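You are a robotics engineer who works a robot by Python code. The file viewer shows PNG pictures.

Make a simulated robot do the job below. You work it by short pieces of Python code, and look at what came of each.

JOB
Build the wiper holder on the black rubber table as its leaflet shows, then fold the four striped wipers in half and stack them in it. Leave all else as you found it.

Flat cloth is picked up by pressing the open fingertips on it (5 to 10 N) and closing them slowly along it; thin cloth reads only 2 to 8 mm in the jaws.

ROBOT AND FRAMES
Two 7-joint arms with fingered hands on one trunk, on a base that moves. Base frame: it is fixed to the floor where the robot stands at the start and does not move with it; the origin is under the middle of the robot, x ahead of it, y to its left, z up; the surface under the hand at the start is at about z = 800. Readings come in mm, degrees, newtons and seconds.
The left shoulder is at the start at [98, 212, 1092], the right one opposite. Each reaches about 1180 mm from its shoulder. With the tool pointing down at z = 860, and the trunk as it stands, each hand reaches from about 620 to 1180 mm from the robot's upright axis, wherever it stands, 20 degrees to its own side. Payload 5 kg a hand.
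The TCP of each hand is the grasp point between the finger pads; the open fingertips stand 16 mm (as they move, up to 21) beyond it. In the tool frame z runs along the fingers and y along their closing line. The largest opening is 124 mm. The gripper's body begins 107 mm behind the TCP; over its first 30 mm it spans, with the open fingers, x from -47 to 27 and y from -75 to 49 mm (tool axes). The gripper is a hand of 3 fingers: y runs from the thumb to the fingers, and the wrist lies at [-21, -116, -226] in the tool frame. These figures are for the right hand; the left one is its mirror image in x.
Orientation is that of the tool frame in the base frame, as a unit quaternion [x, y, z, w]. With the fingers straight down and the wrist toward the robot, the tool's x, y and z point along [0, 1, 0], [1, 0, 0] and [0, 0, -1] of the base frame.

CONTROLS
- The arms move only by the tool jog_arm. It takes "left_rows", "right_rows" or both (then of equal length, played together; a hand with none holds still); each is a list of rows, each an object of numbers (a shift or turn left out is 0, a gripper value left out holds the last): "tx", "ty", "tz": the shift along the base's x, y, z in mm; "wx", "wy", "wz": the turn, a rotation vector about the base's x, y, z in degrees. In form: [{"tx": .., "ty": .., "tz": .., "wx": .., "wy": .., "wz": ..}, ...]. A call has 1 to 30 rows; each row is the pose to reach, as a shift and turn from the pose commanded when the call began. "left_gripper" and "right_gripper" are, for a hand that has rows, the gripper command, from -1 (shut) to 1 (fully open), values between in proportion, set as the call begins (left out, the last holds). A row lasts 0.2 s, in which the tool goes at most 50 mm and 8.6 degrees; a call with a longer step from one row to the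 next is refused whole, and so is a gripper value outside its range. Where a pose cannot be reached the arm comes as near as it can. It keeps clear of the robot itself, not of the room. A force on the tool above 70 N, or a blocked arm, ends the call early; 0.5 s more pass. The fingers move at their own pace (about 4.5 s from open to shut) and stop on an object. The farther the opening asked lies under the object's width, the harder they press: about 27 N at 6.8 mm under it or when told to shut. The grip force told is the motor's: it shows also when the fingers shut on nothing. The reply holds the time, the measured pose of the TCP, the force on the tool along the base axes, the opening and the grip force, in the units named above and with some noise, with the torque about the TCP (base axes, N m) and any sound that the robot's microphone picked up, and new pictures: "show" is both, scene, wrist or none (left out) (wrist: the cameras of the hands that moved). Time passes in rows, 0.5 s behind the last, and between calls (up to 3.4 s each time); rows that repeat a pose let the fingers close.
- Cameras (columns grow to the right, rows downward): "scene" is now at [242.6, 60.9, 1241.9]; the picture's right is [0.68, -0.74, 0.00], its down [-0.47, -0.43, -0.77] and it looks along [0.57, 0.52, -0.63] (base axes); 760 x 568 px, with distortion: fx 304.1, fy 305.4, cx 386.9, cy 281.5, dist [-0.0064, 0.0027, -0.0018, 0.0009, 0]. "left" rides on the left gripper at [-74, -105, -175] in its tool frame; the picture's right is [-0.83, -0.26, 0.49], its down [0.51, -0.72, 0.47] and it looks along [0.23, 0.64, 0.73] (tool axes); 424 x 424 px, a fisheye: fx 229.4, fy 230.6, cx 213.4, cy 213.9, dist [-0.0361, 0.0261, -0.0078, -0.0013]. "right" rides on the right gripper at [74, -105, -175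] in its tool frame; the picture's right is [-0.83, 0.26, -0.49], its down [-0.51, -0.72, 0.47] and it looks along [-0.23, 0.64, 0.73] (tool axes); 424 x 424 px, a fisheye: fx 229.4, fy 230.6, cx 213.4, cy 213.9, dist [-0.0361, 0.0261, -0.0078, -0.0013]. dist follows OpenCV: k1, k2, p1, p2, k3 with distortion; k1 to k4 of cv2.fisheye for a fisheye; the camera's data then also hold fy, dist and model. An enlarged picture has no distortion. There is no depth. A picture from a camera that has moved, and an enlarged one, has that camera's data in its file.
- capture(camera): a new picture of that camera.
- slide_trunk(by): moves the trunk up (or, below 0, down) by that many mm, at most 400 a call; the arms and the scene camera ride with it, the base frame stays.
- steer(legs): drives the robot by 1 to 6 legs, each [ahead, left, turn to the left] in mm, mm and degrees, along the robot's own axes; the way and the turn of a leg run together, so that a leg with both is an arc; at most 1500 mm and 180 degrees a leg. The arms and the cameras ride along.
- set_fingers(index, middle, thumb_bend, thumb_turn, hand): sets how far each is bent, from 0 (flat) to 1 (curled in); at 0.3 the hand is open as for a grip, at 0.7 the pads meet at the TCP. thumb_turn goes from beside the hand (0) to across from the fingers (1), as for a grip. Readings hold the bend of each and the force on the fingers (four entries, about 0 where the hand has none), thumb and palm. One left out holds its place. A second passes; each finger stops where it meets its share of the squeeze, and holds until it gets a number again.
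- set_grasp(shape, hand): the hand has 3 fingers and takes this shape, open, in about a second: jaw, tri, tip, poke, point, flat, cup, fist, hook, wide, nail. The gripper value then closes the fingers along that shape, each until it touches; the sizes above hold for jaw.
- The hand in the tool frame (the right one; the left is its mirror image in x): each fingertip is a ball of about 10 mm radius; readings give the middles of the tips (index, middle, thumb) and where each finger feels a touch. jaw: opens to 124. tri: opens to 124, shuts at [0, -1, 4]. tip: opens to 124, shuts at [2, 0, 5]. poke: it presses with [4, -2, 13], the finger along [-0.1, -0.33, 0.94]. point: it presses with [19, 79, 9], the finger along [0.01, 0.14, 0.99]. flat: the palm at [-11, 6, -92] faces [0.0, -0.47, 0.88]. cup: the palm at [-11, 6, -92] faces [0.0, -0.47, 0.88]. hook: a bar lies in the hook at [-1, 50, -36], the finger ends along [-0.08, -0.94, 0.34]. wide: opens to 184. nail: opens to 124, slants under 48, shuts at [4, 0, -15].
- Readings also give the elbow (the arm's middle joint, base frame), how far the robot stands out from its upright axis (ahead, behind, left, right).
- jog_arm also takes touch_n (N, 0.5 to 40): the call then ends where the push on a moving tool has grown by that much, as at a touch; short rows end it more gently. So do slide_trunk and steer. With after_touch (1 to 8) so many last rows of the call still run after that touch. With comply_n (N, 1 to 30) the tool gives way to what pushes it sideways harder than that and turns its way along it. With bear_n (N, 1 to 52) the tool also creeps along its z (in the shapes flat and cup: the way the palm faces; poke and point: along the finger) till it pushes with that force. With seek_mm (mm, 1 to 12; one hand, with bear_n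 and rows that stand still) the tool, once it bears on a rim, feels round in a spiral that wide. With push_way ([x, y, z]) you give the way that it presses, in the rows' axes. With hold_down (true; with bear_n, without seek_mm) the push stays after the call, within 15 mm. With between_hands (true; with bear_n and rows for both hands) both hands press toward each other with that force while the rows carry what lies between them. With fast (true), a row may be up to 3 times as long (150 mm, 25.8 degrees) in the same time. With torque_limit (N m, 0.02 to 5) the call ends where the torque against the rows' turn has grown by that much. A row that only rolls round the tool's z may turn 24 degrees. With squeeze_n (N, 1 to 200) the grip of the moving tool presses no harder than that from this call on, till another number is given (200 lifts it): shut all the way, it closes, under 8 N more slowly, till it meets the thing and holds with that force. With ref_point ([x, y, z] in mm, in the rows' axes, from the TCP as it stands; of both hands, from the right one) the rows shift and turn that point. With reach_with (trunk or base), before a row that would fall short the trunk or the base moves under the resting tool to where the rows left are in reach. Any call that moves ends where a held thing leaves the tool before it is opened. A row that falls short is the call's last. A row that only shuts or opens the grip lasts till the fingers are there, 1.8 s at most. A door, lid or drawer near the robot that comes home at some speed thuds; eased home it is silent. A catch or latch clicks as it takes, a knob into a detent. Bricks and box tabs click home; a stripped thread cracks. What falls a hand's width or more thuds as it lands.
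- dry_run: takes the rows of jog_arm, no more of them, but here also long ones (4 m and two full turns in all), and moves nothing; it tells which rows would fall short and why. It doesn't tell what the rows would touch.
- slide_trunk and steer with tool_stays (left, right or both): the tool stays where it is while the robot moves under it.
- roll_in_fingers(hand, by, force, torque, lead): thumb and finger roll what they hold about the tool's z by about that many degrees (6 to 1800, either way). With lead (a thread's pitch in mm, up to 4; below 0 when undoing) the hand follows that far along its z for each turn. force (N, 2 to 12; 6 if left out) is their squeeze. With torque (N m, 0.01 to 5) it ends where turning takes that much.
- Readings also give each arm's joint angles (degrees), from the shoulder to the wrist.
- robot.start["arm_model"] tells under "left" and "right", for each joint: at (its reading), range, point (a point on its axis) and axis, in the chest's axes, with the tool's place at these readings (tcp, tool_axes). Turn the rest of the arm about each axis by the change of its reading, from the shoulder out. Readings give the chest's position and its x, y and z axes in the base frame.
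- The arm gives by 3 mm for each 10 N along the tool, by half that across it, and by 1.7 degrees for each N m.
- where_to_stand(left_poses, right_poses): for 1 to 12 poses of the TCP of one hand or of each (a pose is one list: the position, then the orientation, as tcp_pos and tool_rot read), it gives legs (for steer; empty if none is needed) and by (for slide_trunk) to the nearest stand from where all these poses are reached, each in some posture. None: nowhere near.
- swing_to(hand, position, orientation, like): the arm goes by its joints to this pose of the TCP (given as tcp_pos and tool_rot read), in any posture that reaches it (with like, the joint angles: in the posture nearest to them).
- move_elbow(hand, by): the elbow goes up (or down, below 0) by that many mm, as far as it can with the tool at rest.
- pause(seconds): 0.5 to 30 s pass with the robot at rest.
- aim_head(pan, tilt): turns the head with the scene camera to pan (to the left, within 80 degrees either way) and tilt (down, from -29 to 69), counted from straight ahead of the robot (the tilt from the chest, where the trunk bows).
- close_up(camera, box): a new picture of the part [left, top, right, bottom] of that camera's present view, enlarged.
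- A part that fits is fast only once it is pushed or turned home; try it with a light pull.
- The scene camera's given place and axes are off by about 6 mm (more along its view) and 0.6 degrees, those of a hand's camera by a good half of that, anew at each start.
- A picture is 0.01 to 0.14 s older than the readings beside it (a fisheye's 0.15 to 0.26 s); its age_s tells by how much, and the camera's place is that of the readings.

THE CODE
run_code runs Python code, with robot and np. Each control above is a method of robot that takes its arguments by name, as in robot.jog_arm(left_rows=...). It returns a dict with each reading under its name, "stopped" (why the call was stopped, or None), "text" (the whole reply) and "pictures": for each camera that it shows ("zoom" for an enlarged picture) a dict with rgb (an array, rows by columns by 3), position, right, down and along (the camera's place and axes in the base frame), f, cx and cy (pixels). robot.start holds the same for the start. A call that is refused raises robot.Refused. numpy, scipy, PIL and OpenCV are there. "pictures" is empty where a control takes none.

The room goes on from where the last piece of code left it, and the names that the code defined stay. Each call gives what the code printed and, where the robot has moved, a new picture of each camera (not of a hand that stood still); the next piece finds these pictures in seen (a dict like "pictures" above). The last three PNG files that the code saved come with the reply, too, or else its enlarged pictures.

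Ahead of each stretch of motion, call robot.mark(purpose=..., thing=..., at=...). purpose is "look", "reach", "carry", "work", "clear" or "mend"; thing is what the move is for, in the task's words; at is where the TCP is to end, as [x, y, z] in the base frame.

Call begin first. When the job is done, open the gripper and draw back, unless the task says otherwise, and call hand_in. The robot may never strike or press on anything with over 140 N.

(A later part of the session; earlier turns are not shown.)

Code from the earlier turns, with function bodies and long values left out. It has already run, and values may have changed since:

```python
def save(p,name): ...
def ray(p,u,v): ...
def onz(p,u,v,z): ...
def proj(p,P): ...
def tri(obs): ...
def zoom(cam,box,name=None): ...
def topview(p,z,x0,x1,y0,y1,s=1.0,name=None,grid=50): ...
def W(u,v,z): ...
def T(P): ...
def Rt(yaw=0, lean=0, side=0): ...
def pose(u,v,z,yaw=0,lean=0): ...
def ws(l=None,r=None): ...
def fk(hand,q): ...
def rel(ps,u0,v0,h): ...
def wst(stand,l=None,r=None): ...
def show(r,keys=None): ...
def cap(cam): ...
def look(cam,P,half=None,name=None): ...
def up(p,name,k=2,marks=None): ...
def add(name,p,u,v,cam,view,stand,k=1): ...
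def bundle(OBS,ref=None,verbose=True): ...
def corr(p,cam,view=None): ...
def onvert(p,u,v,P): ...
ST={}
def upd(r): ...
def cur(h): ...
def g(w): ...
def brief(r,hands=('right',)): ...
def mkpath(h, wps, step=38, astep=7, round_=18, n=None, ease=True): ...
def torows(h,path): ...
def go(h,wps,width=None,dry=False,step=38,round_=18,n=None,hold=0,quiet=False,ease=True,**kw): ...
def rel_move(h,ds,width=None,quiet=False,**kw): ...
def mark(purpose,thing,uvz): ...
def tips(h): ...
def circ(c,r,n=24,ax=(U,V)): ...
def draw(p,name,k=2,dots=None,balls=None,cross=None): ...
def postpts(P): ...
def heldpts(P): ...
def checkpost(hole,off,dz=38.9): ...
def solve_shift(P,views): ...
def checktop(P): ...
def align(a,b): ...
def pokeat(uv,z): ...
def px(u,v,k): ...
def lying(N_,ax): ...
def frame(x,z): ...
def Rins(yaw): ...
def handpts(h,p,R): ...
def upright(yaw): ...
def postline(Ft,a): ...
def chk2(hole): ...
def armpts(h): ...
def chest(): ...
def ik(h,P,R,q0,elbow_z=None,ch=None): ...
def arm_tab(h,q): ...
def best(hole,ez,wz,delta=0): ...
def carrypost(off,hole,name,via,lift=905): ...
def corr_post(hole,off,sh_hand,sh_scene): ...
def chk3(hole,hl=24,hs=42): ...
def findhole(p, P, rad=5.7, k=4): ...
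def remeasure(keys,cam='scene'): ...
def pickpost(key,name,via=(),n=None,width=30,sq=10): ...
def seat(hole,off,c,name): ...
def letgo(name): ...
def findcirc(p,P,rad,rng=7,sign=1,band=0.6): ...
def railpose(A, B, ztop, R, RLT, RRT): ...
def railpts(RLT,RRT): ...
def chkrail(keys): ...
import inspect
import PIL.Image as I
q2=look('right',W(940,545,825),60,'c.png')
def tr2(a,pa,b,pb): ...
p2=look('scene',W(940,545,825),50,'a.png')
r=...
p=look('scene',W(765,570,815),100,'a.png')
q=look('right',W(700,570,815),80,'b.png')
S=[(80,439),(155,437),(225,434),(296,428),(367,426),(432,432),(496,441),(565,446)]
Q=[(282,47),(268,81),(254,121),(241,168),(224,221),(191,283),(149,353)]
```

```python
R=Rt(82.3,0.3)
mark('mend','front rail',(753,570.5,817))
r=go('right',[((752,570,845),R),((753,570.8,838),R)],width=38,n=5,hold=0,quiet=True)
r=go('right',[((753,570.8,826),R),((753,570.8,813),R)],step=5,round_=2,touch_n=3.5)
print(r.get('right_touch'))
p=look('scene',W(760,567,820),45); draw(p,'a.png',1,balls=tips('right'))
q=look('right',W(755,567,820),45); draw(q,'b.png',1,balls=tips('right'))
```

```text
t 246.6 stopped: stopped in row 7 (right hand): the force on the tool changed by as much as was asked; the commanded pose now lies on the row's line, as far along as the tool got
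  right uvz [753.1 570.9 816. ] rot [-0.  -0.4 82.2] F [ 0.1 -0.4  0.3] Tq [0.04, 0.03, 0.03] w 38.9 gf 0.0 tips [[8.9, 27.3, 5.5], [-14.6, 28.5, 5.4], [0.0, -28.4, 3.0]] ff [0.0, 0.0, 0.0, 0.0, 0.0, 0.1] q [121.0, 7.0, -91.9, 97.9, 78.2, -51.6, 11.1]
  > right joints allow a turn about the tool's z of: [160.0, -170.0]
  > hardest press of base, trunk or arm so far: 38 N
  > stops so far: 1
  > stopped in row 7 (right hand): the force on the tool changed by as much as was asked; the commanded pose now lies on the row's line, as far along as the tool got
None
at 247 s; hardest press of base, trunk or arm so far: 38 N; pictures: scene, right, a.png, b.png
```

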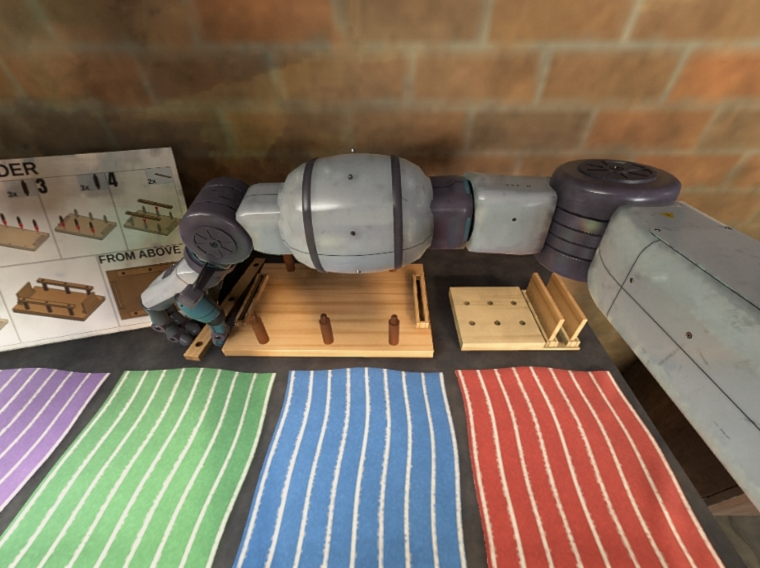

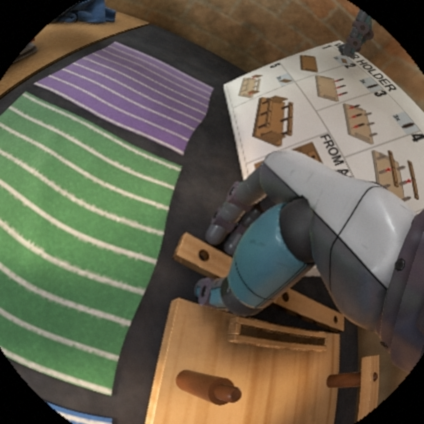

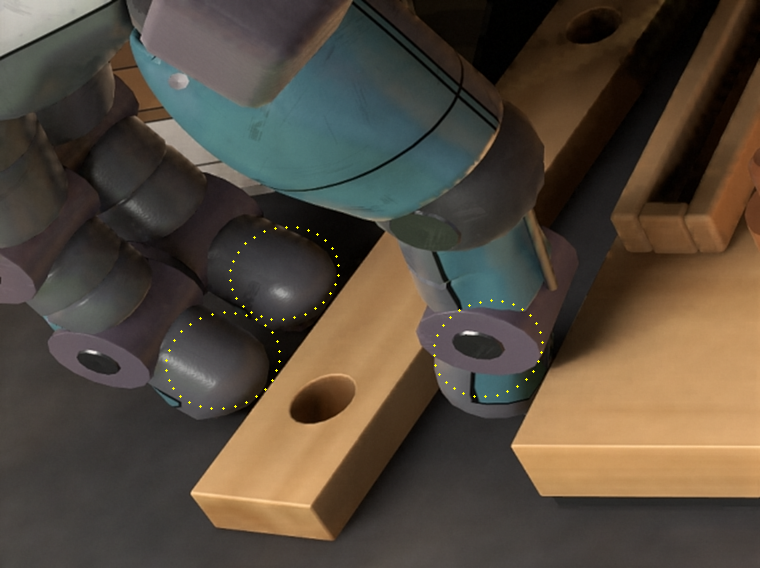

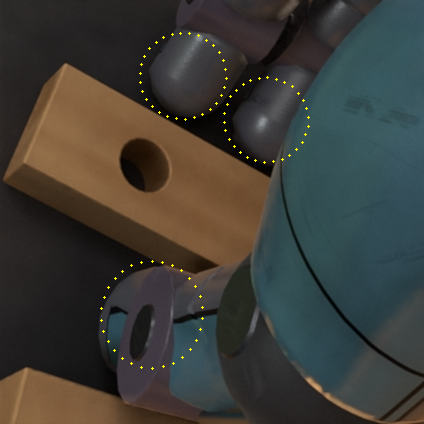

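```python
from scipy.spatial.transform import Rotation as Rot
r=rel_move('right',[(0,0,0)]*6,width=0,squeeze_n=12,bear_n=6)
print(r.get('right_touch'))
P0,Rc=cur('right'); t0=T(P0)
d=np.array([np.cos(np.radians(-7.7)),np.sin(np.radians(-7.7)),0]); 
ax=W(-d[1],d[0],0)-W(0,0,0)   # left of the rail
piv=W(977,540,802)
def pitched(a):
    Rr=Rot.from_rotvec(ax*np.radians(a)); return T(piv+Rr.apply(P0-piv)),Rr*Rc
print(pitched(2.6)[0])
r=go('right',[pitched(1.3),pitched(2.8)],n=5)
print(r.get('right_touch'))
p=look('scene',W(760,567,820),45); draw(p,'a.png',1,balls=tips('right'))
q=look('right',W(755,567,820),45); draw(q,'b.png',1,balls=tips('right'))
```

```text
t 249.2 stopped: None
  right uvz [752.8 570.4 815.7] rot [-0.4 -0.1 82.1] F [ 0.1 -3.1  6.7] Tq [-0.2, 0.04, 0.06] w 23.1 gf 11.9 tips [[9.0, 17.5, 4.0], [-16.1, 18.7, 4.1], [-0.1, -23.3, 2.1]] ff [5.6, 4.2, 0.0, 0.0, 15.8, 0.0] q [121.0, 6.9, -91.9, 97.8, 78.3, -51.8, 11.0]
  > right joints allow a turn about the tool's z of: [160.0, -170.0]
  > hardest press of base, trunk or arm so far: 38 N
  > stops so far: 1
[[8.7, 11.5, 3.7], [-16.1, 11.3, 4.8], [2.2, -20.3, 8.8]]
[753.7 570.2 825.9]
t 250.5 stopped: None
  right uvz [753.5 571.2 823.7] rot [ 2.3  1.3 82.4] F [ 0.4 -0.1 -0.2] Tq [0.0, 0.0, 0.03] w 23.4 gf 12.0 tips [[9.0, 17.5, 4.0], [-16.1, 18.7, 4.1], [-0.1, -23.3, 2.1]] ff [5.9, 4.6, 0.1, 0.0, 10.5, 0.0] q [120.4, 7.2, -90.5, 96.8, 81.6, -52.1, 9.1]
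  > right joints allow a turn about the tool's z of: [170.0, -150.0]
  > hardest press of base, trunk or arm so far: 38 N
  > stops so far: 1
[[9.4, 11.9, 4.1], [-15.7, 11.0, 2.9], [-0.3, -15.5, 3.8]]
at 251 s; hardest press of base, trunk or arm so far: 38 N; pictures: scene, right, a.png, b.png
```

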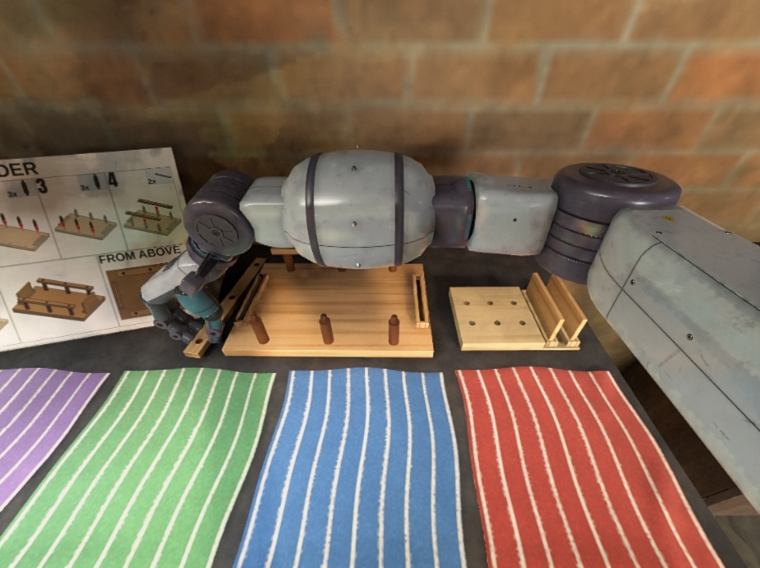

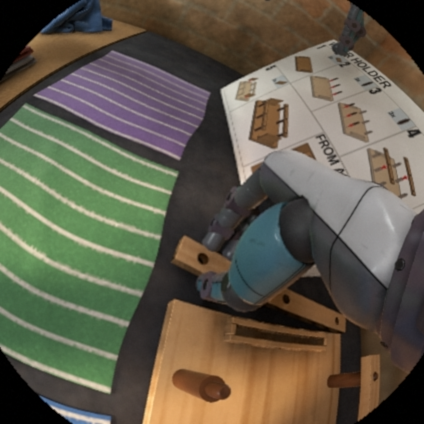

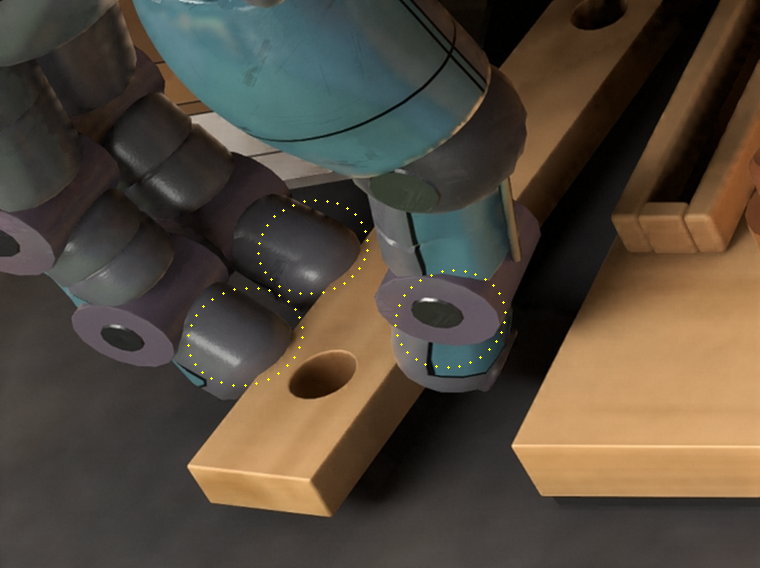

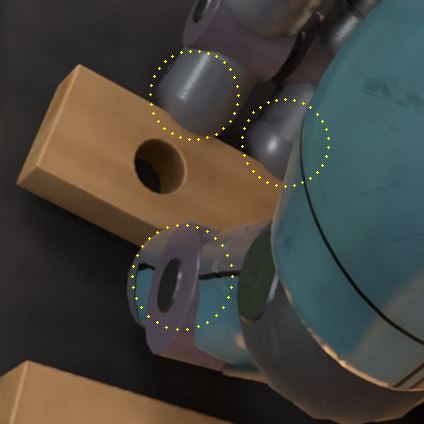

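```python
mark('mend','front rail',(671,582,820))
k=-11.2/82
r=rel_move('right',[(-s,-k*s,z) for s,z in [(3,1.5),(10,3),(22,3.5),(38,3.5),(54,3.5),(68,3),(77,1),(81,-2),(82,-4)]])
print(r.get('right_touch'))
p=look('scene',W(765,570,815),100,'a.png')
q=look('right',W(700,570,815),80,'b.png')
```

```text
t 252.7 stopped: None
  right uvz [671.7 581.9 820.4] rot [ 2.6  1.5 82.7] F [ 0.3 -0.5  0.1] Tq [0.04, 0.02, 0.04] w 23.4 gf 11.5 tips [[7.4, 18.2, 5.1], [-15.5, 19.0, 3.4], [-0.1, -23.3, 2.1]] ff [5.2, 5.3, 0.1, 0.0, 10.1, 0.0] q [120.8, 5.9, -91.9, 105.9, 74.2, -52.8, 21.7]
  > right joints allow a turn about the tool's z of: [150.0, -180.0]
  > hardest press of base, trunk or arm so far: 38 N
  > stops so far: 1
[[7.8, 10.3, 3.7], [-14.7, 11.3, 3.6], [0.0, -15.6, 4.5]]
at 253 s; hardest press of base, trunk or arm so far: 38 N; pictures: scene, right, a.png, b.png
```

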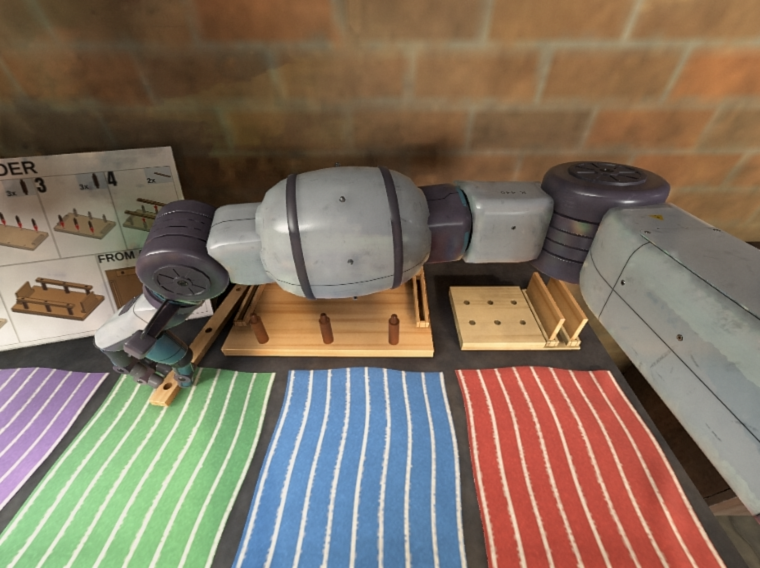

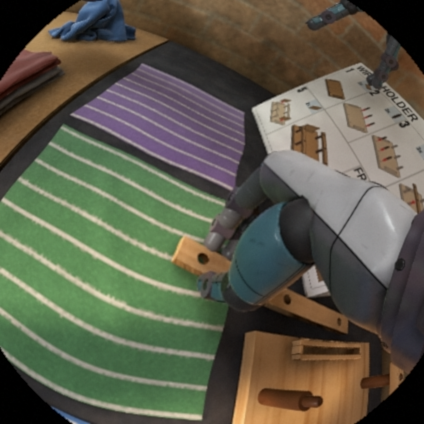

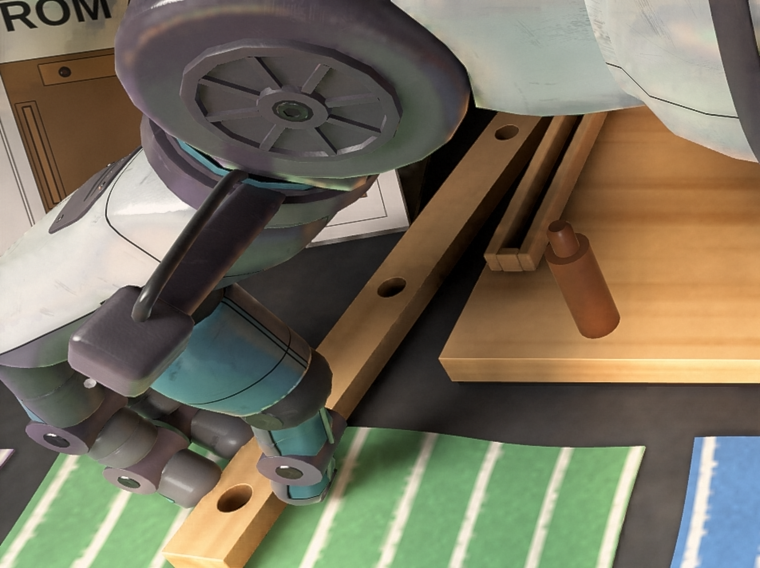

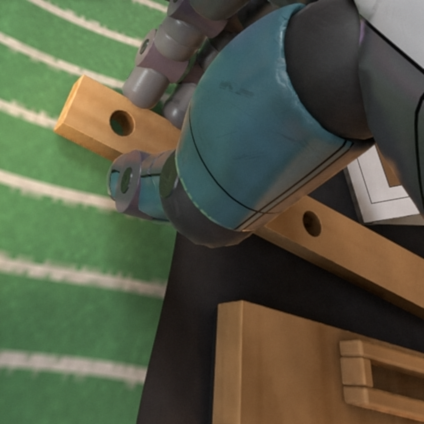

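```python
print(T(onz(p,391,287,816)),T(onz(p,507,132,814.5)),T(onz(p,235,498,818)),T(onz(q,312,223,816)),T(onz(q,122,123,818)))
m=(T(onz(p,391,287,816))+T(onz(q,312,223,816)))/2
R=Rt(82.3,0.3)
tgt=np.array([m[0]-2,m[1]+1.0])
print(tgt)
mark('reach','front rail',(tgt[0],tgt[1],816))
r=rel_move('right',[(0,0,-0.5),(0,0,0)],width=39,quiet=True)
r=go('right',[((676,581.6,829),None),((tgt[0]-4,tgt[1]+.5,829),R),((tgt[0],tgt[1],822),R)],step=22,round_=6,quiet=True)
r=go('right',[((tgt[0],tgt[1],812.5),R)],n=3,touch_n=3.5)
print(r.get('right_touch'))
p=look('scene',W(760,567,820),60); draw(p,'a.png',1,balls=tips('right'))
q=look('right',W(755,567,820),60); draw(q,'b.png',1,balls=tips('right'))
```

```text
[762.9 564.8 816. ] [871.3 549.6 814.5] [653.9 579.  818. ] [766.9 566.3 816. ] [659.4 579.7 818. ]
[762.9 566.6]
t 257.9 stopped: stopped in row 3 (right hand): the force on the tool changed by as much as was asked; the commanded pose now lies on the row's line, as far along as the tool got
  right uvz [762.5 567.9 817.6] rot [ 0.   0.  82.1] F [0.5 3.8 1.2] Tq [-0.06, 0.03, 0.02] w 38.9 gf 0.1 tips [[7.1, 29.2, 5.6], [-14.6, 29.4, 4.5], [0.5, -29.3, 2.5]] ff [0.1, 0.2, 0.0, 0.0, 4.1, 0.0] q [120.6, 7.3, -91.3, 96.8, 79.3, -52.0, 9.2]
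  > right joints allow a turn about the tool's z of: [160.0, -170.0]
  > hardest press of base, trunk or arm so far: 38 N
  > stops so far: 1
  > stopped in row 3 (right hand): the force on the tool changed by as much as was asked; the commanded pose now lies on the row's line, as far along as the tool got
[None, None, [-1.2, -43.5, -4.1]]
at 258 s; hardest press of base, trunk or arm so far: 38 N; pictures: scene, right, a.png, b.png
```

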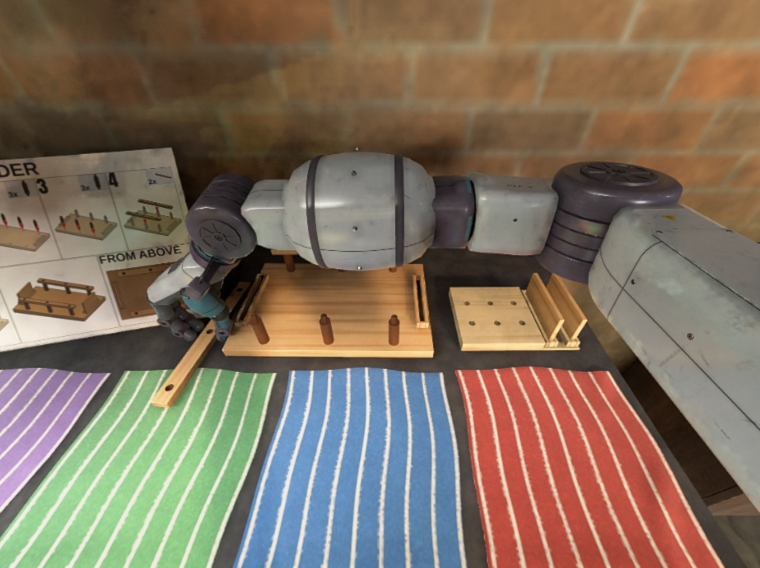

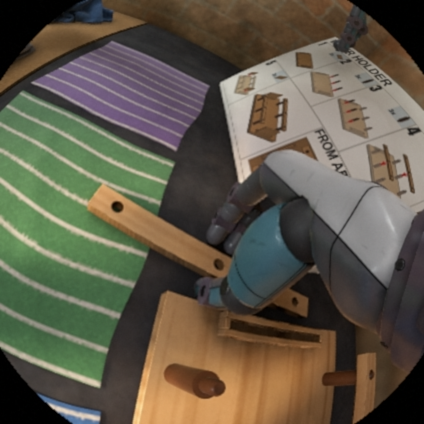

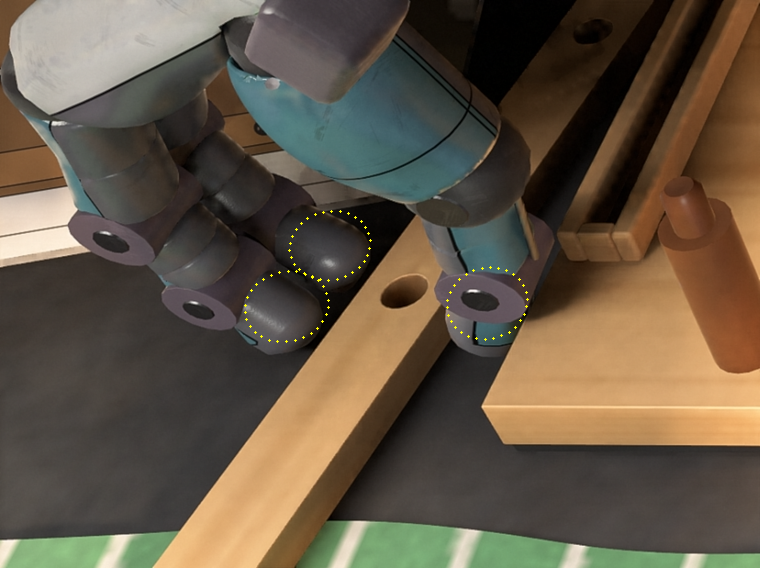

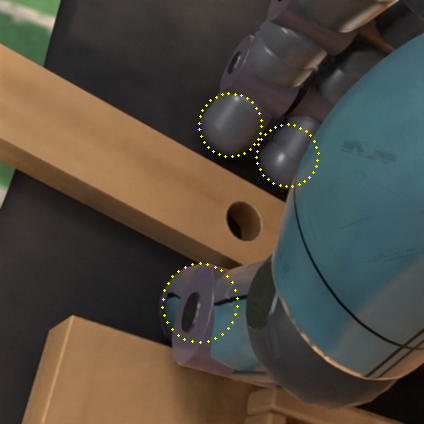

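```python
r=rel_move('right',[(0,1.5,0),(0,2.5,-1.5),(0,2.5,-3.5)],touch_n=5,quiet=True)
print(T(cur('right')[0]), r['right_wrist_force'], r.get('right_touch'))
r=rel_move('right',[(0,0,0),(0,-1,0),(0,-2,0),(0,-2,0),(0,-2,0),(0,-2,0)],width=0,squeeze_n=12,bear_n=6)
print(r.get('right_touch'))
mark('carry','front rail',(762,565,850))
r=rel_move('right',[(0,0,2),(0,0,5),(0,-0.5,10),(0,-1,17),(0,-2,25),(0,-2,33)])
print(r.get('right_touch'))
p=look('scene',W(760,567,845),150,'a.png')
q=look('right',W(755,567,845),130,'b.png')
```

```text
[762.2 570.2 816.4] [0.1, 2.8, 1.1] [None, None, [-1.0, -45.6, -4.9]]
t 261.9 stopped: None
  right uvz [762.3 566.8 816.1] rot [-0.2  0.  82.1] F [0.8 0.1 6.1] Tq [-0.14, 0.05, 0.04] w 20.1 gf 11.8 tips [[9.2, 17.2, 5.5], [-16.1, 19.8, 4.8], [-0.2, -23.2, 3.4]] ff [7.6, 5.0, 0.0, 0.0, 18.7, 0.0] q [120.4, 7.3, -91.2, 96.8, 79.2, -52.2, 9.1]
  > right joints allow a turn about the tool's z of: [160.0, -170.0]
  > hardest press of base, trunk or arm so far: 38 N
  > stops so far: 1
[[8.7, 10.8, 5.4], [-15.8, 11.0, 5.5], [0.7, -18.9, 7.1]]
t 263.5 stopped: None
  right uvz [762.7 564.3 846.6] rot [-0.  -0.2 82.1] F [ 0.4 -0.3 -0.1] Tq [-0.01, 0.06, 0.04] w 20.1 gf 12.5 tips [[9.2, 17.2, 5.5], [-16.4, 18.0, 4.9], [-0.2, -23.2, 3.4]] ff [7.3, 4.4, 0.1, 0.1, 11.8, 0.0] q [121.8, 7.7, -89.2, 97.5, 80.9, -54.0, 9.0]
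  > right joints allow a turn about the tool's z of: [170.0, -170.0]
  > hardest press of base, trunk or arm so far: 38 N
  > stops so far: 1
[[9.1, 11.1, 5.5], [-15.3, 10.7, 4.8], [-0.6, -14.9, 3.4]]
at 263 s; hardest press of base, trunk or arm so far: 38 N; pictures: scene, right, a.png, b.png
```

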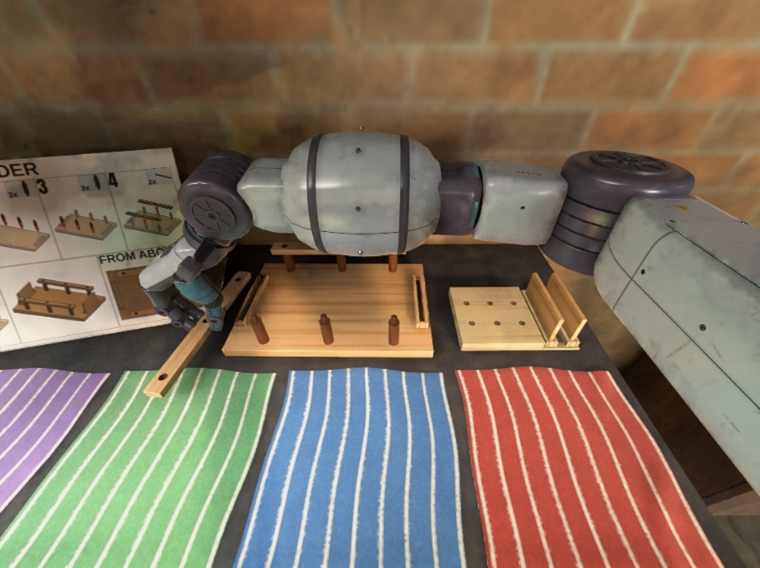

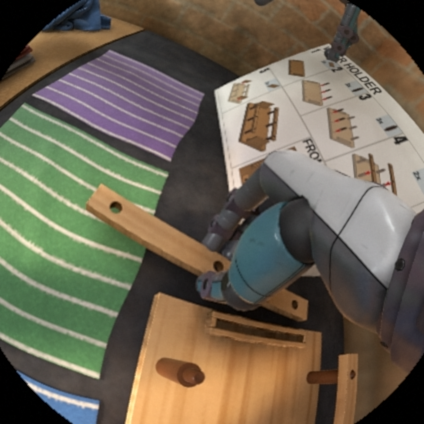

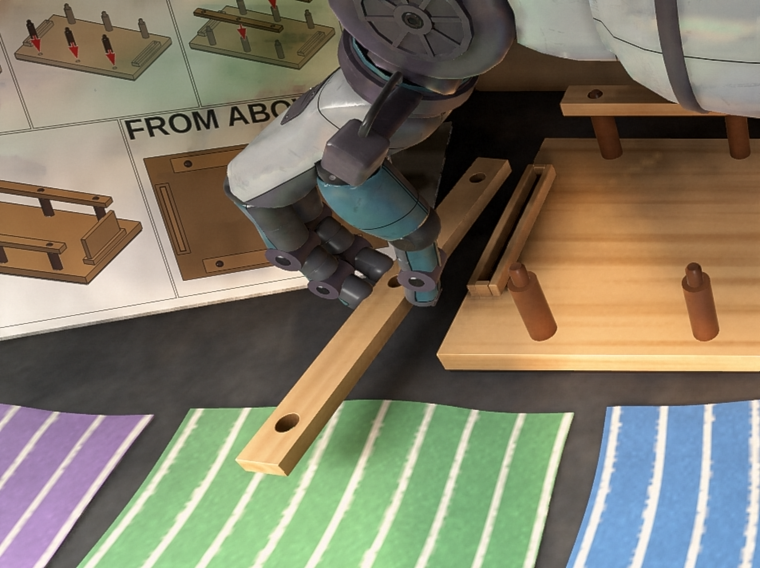

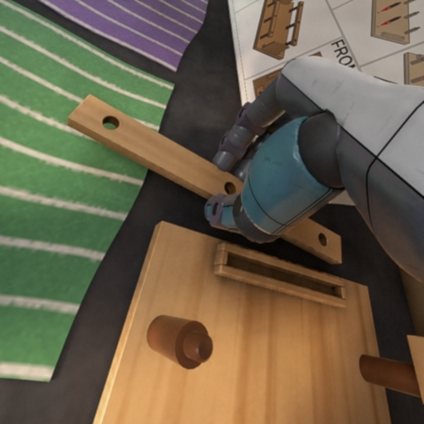

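```python
mark('carry','front rail',(740,347,910))
wps=[((760,555,922),Rt(80,0.3)),((741,349,926),Rt(-0.4,0.3)),((741,349,912),Rt(-0.4,0.3))]
go('right',wps,dry=True,step=24)
r=go('right',wps,step=24)
print([np.round(x) for x in armpts('right')[[3,5]]])
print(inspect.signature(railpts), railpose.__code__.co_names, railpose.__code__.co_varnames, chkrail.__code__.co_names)
A=[look('scene',W(739,v,892),28) for v in (457,347,238)]
B=[look('right',W(739,v,892),28) for v in (457,347,238)]
def mosaic(pics,name,cols=3,sz=424):
    ims=[]
    for p_ in pics:
        im=p_['rgb']; h,w=im.shape[:2]; x0=(w-sz)//2; y0=(h-sz)//2
        ims.append(im[y0:y0+sz,x0:x0+sz])
    rows=[np.hstack(ims[i:i+cols]) for i in range(0,len(ims),cols)]
    I.fromarray(np.vstack(rows).astype(np.uint8)).save(name)
mosaic(B+A,'a.png')
```

```text
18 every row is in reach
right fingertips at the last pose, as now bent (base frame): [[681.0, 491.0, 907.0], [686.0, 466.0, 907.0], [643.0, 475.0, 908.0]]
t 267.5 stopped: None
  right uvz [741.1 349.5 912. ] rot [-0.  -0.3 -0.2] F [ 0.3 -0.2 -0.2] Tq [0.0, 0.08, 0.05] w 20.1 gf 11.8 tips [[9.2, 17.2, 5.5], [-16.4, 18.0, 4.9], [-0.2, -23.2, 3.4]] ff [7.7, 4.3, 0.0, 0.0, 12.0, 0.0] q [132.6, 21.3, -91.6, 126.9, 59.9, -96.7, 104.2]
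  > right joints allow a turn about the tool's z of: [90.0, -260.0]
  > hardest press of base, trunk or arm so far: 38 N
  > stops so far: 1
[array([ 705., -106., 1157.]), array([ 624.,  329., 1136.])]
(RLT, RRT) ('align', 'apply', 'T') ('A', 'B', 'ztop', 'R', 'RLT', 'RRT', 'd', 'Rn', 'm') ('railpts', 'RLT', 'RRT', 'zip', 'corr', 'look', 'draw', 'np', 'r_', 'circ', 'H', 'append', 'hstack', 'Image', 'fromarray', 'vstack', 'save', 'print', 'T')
at 268 s; hardest press of base, trunk or arm so far: 38 N; pictures: scene, right, a.png
```

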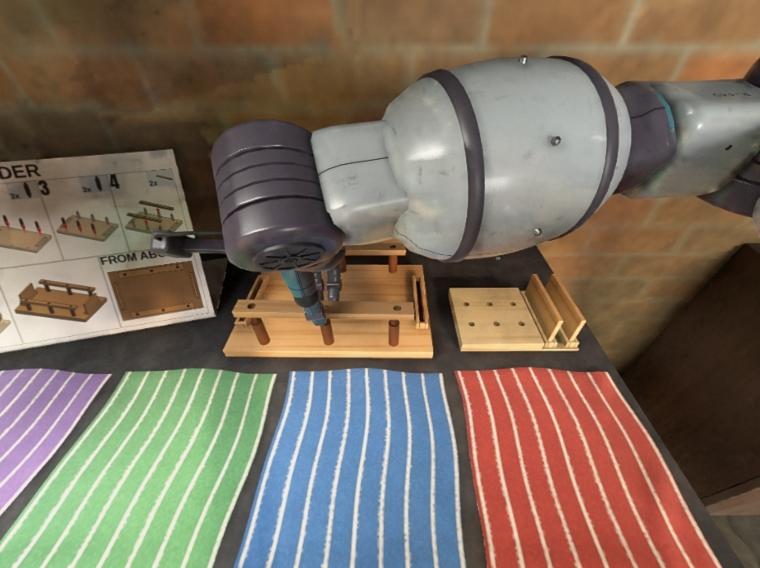

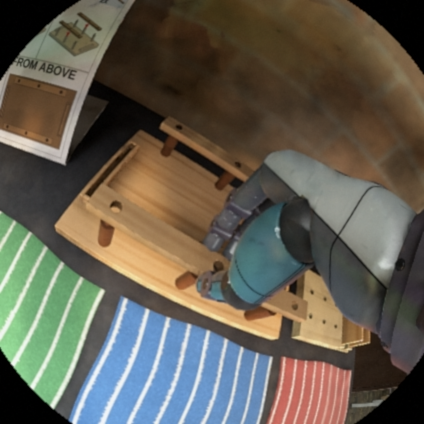

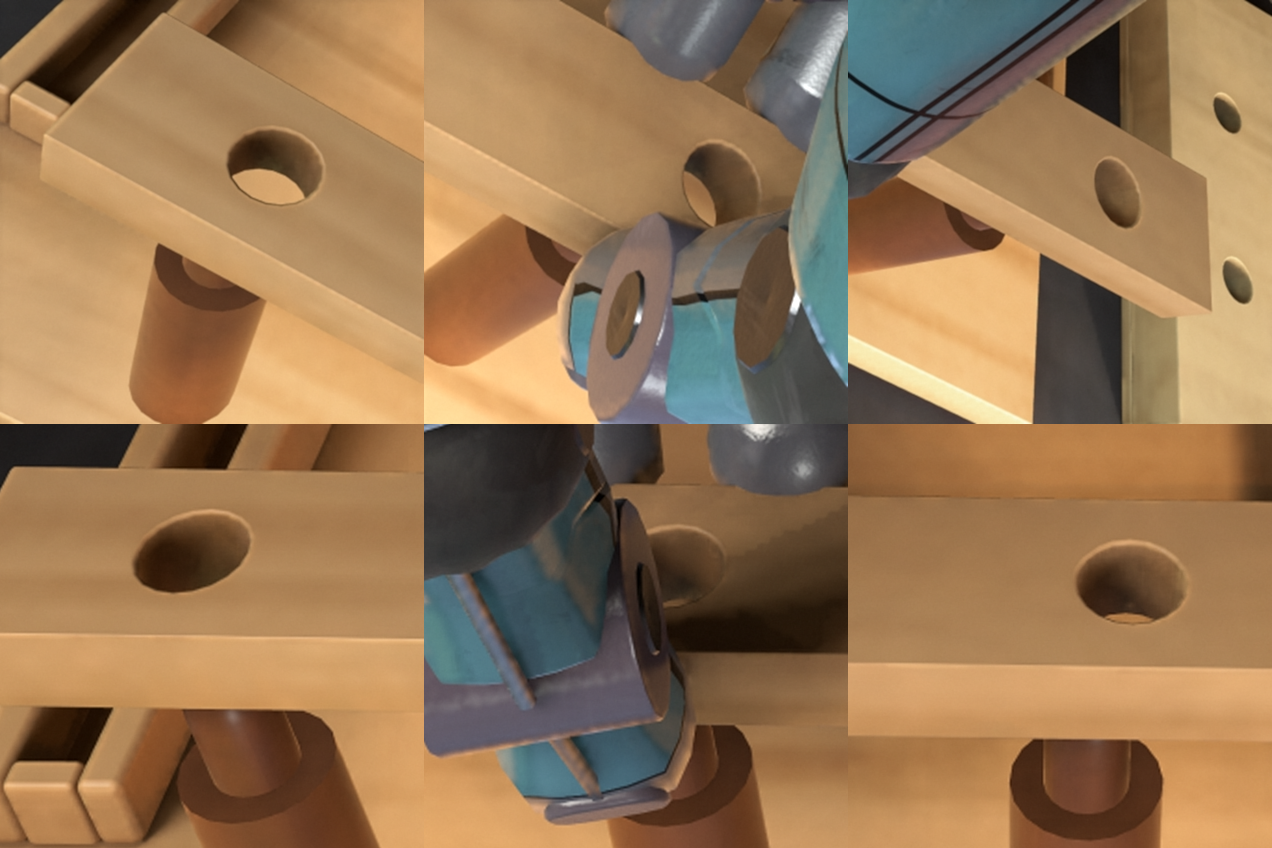

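```python
hl=tr2(A[0],(361,199),B[0],(276,166)); hr=tr2(A[2],(452,230),B[2],(269.5,192))
print('holes',T(hl[0]),hl[1],T(hr[0]),hr[1])
sl=tr2(A[0],(424,414),B[0],(209,265)); print('shoulder L',T(sl[0]),sl[1])
print('shoulders by scene at z',T(onz(A[0],424,414,873.8)),T(onz(A[2],406,428,873.8)),'hand',T(onz(B[0],209,265,873.8)))
def dr(p_,pts,col=(0,255,0)):
    import cv2
    im=p_['rgb'].copy()
    for P in pts:
        x,y=proj(p_,P)[:2]; cv2.circle(im,(int(round(x)),int(round(y))),1,col,-1)
    o=dict(p_); o['rgb']=im; return o
SL=onz(A[0],424,414,873.8); SR=onz(A[2],406,428,873.8); SM=(SL+SR)/2
hm=(hl[0]+hr[0])/2
outs=[]
for pics in (B,A):
    for p_,S_,h_ in zip(pics,(SL,SM,SR),(hl[0],hm,hr[0])):
        outs.append(dr(p_,list(circ(S_,10,40))+list(circ(S_,5.3,20))+list(circ(h_,6.6,30))))
mosaic(outs,'a.png')
```

```text
holes [739.5 453.9 908.5] [0.8303975689925435, 0.830397568992392] [739.8 230.  903. ] [0.6000614886112599, 0.6000614886113791]
shoulder L [741.7 459.3 868. ] [0.4304995650553507, 0.4304995650552967]
shoulders by scene at z [736.3 456.3 873.8] [734.5 235.  873.8] hand [739.2 458.1 873.8]
Traceback (most recent call last):
  File "code118", line 16, in <module>
    outs.append(dr(p_,list(circ(S_,10,40))+list(circ(S_,5.3,20))+list(circ(h_,6.6,30))))
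                ~~^^^^^^^^^^^^^^^^^^^^^^^^^^^^^^^^^^^^^^^^^^^^^^^^^^^^^^^^^^^^^^^^^^^^^
  File "code118", line 9, in dr
    x,y=proj(p_,P)[:2]; cv2.circle(im,(int(round(x)),int(round(y))),1,col,-1)
    ^^^
ValueError: not enough values to unpack (expected 2, got 1)
at 268 s; hardest press of base, trunk or arm so far: 38 N; pictures: none, as the robot has not moved
```

```python
Ac=[corr(a,'scene') for a in A]; Bc=[corr(b,'right') for b in B]
print(np.array(Ac[0]['position'])-np.array(A[0]['position']), np.array(Bc[0]['position'])-np.array(B[0]['position']))
hl=tr2(Ac[0],(361,199),Bc[0],(276,166)); hr=tr2(Ac[2],(452,230),Bc[2],(269.5,192))
print('holes',T(hl[0]),hl[1],T(hr[0]),hr[1])
sl=tr2(Ac[0],(424,414),Bc[0],(209,265)); print('shoulder L',T(sl[0]),sl[1])
print('shoulders by scene at z',T(onz(Ac[0],424,414,873.8)),T(onz(Ac[2],406,428,873.8)),'hand',T(onz(Bc[0],209,265,873.8)))
for z in (904,906,908,910):
    a_,b_=onz(Ac[0],361,199,z),onz(Ac[2],452,230,z); c_,d_,e_=onz(Bc[0],276,166,z),onz(Bc[2],269.5,192,z),onz(Bc[1],298,185,z)
    print(z,T(a_)[:2],T(b_)[:2],round(np.linalg.norm(a_-b_),1),'|',T(c_)[:2],T(e_)[:2],T(d_)[:2],round(np.linalg.norm(c_-d_),1))
def dr(p_,pts,col=(0,255,0)):
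    import cv2
    im=p_['rgb'].copy()
    for x,y in np.array(proj(p_,np.array(pts))).reshape(-1,2):
        cv2.circle(im,(int(round(x)),int(round(y))),1,col,-1)
    o=dict(p_); o['rgb']=im; return o
SL=onz(Ac[0],424,414,873.8); SR=onz(Ac[2],406,428,873.8); SM=(SL+SR)/2
hm=(hl[0]+hr[0])/2
outs=[]
for pics in (Bc,Ac):
    for p_,S_,h_ in zip(pics,(SL,SM,SR),(hl[0],hm,hr[0])):
        outs.append(dr(p_,list(circ(S_,10,40))+list(circ(S_,5.3,20))+list(circ(h_,6.6,30))))
mosaic(outs,'a.png')
```

```text
[ 3.6  2.7 -6.6] [-1.1 -0.6  0.8]
holes [738.6 453.3 911.2] [0.13849556237250488, 0.1384955623723855] [738.  233.6 907.4] [0.06727003731716083, 0.06727003731738983]
shoulder L [740.3 458.4 872.5] [0.6897073406494039, 0.6897073406492283]
shoulders by scene at z [739.8 457.3 873.8] [738.1 238.2 873.8] hand [739.1 458.6 873.8]
904 [745.7 457.8] [741.1 233.4] 224.4 | [742.8 454.7] [741.5 341.2] [740. 230.] 224.7
906 [743.8 456.5] [739.2 233.5] 223.1 | [741.6 454.3] [740.3 342.1] [738.8 232.1] 222.3
908 [741.9 455.3] [737.3 233.6] 221.7 | [740.4 454. ] [739.2 343. ] [737.7 234.2] 219.8
910 [740.  454.1] [735.4 233.7] 220.4 | [739.2 453.6] [738.  343.9] [736.5 236.3] 217.4
at 268 s; hardest press of base, trunk or arm so far: 38 N; pictures: a.png
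```

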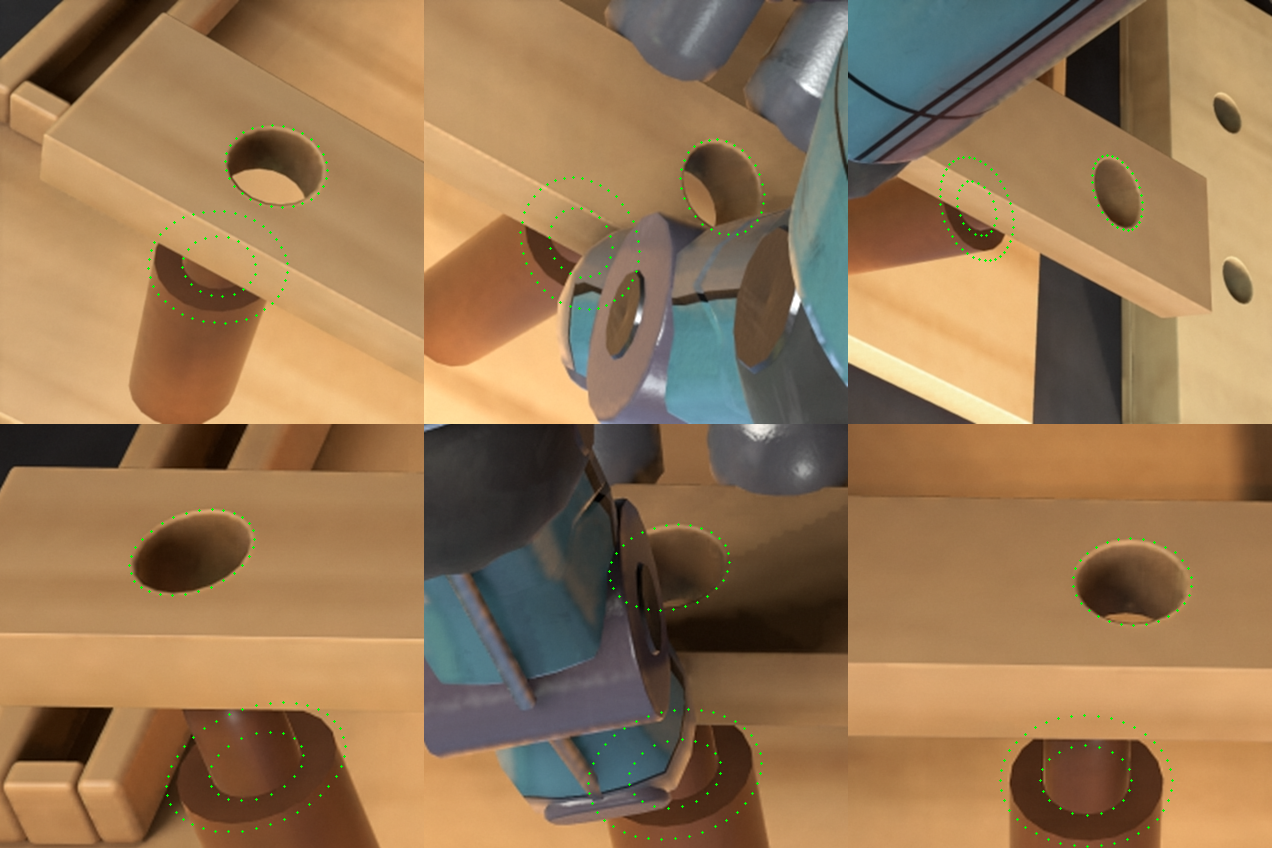

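```python
P0,Rc=cur('right')
Uv=W(1,0,0)-W(0,0,0)
Rn=Rot.from_rotvec(Uv*np.radians(-1.0))*Rot.from_rotvec([0,0,np.radians(-0.3)])*Rc
mark('carry','front rail',(742,354.1,888))
r=go('right',[((742.0,354.1,907),Rn)],n=3,quiet=True)
print(T(cur('right')[0]))
r=go('right',[((742.0,354.1,885),Rn)],n=7,touch_n=3.5,ease=False)
A=[corr(look('scene',W(739,v,885),28),'scene') for v in (457,347,238)]
B=[corr(look('right',W(739,v,885),28),'right') for v in (457,347,238)]
mosaic(B+A,'a.png')
```

```text
[742.5 353.5 907.2]
t 270.9 stopped: stopped in row 7 (right hand): the force on the tool changed by as much as was asked; the commanded pose now lies on the row's line, as far along as the tool got
  right uvz [742.1 354.4 887. ] rot [-1.2 -0.3 -0.4] F [ 0.4 -0.3  0.8] Tq [0.02, 0.06, 0.05] w 20.5 gf 12.1 tips [[9.2, 17.2, 5.5], [-16.4, 18.0, 4.9], [-0.2, -23.2, 3.4]] ff [7.9, 4.4, 0.0, 0.0, 12.3, 0.1] q [130.9, 19.9, -93.4, 126.1, 57.6, -97.2, 104.8]
  > right joints allow a turn about the tool's z of: [70.0, -260.0]
  > hardest press of base, trunk or arm so far: 38 N
  > stops so far: 1
  > stopped in row 7 (right hand): the force on the tool changed by as much as was asked; the commanded pose now lies on the row's line, as far along as the tool got
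at 271 s; hardest press of base, trunk or arm so far: 38 N; pictures: scene, right, a.png
```

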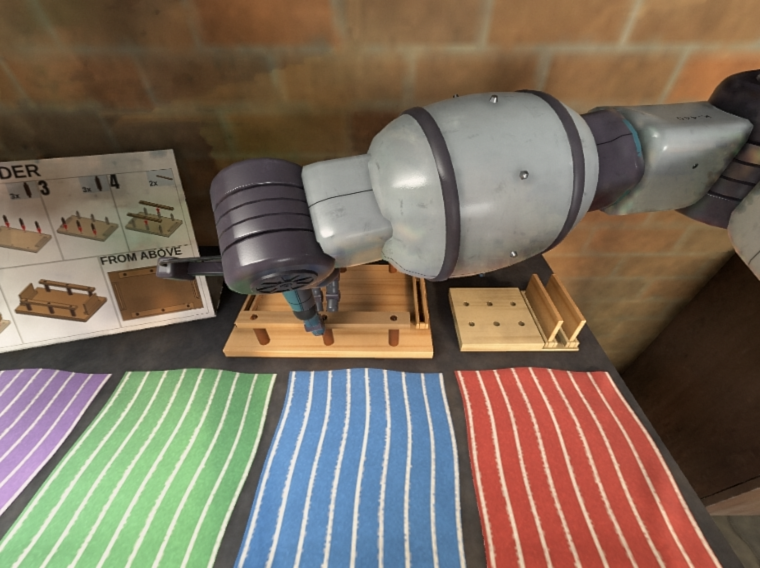

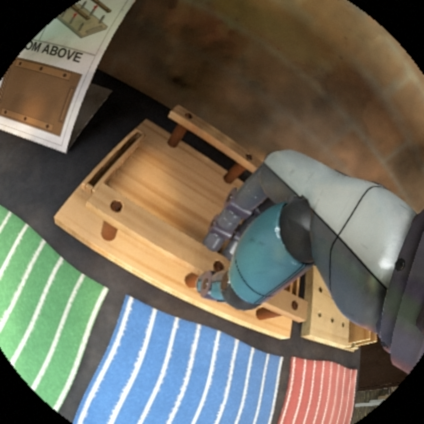

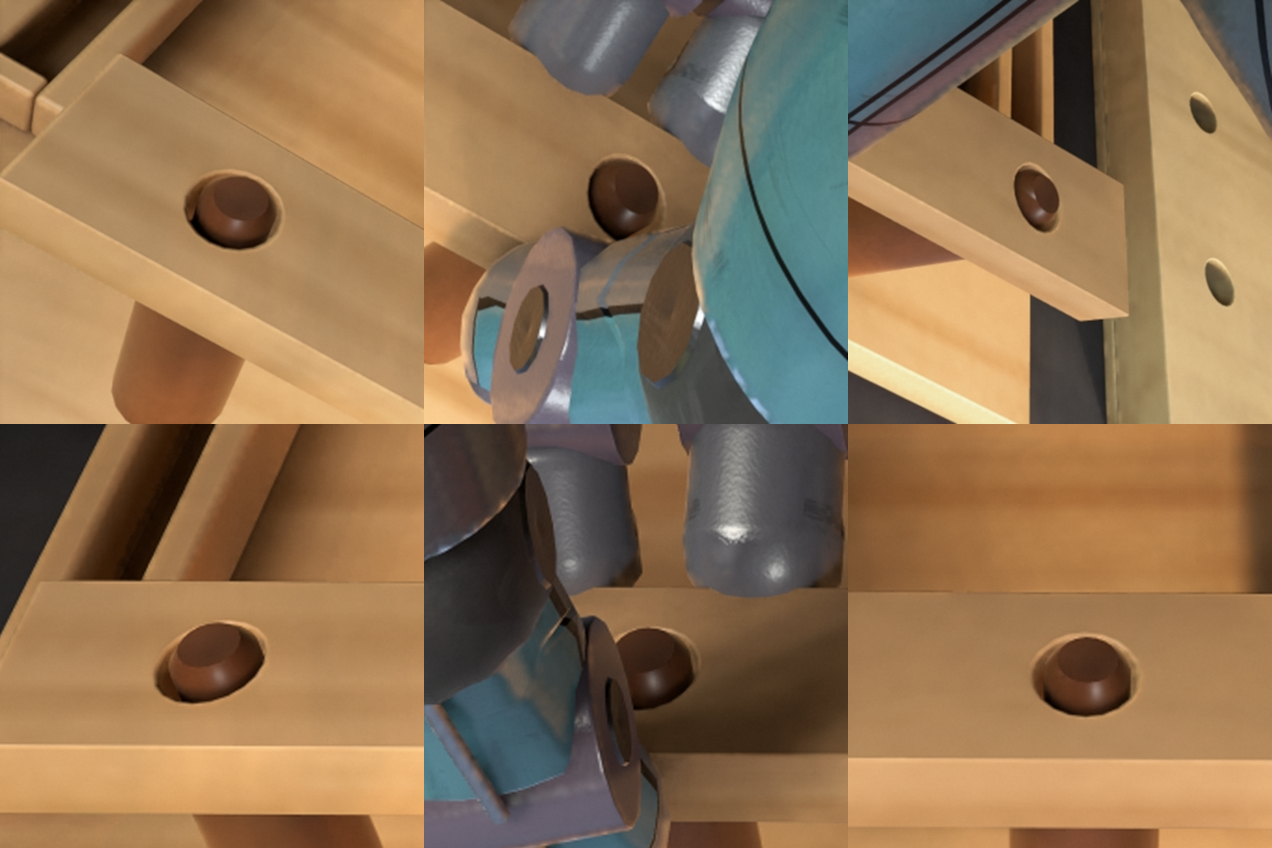

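```python
pa=corr(look('scene',W(800,-50,840),75),'scene'); up(pa,'a.png',2)
pb=corr(look('scene',W(825,187,832),62),'scene'); up(pb,'b.png',2)
pc=corr(look('right',W(835,503,832),75),'right'); up(pc,'c.png',2)
```

```text
at 271 s; hardest press of base, trunk or arm so far: 38 N; pictures: a.png, b.png, c.png
```

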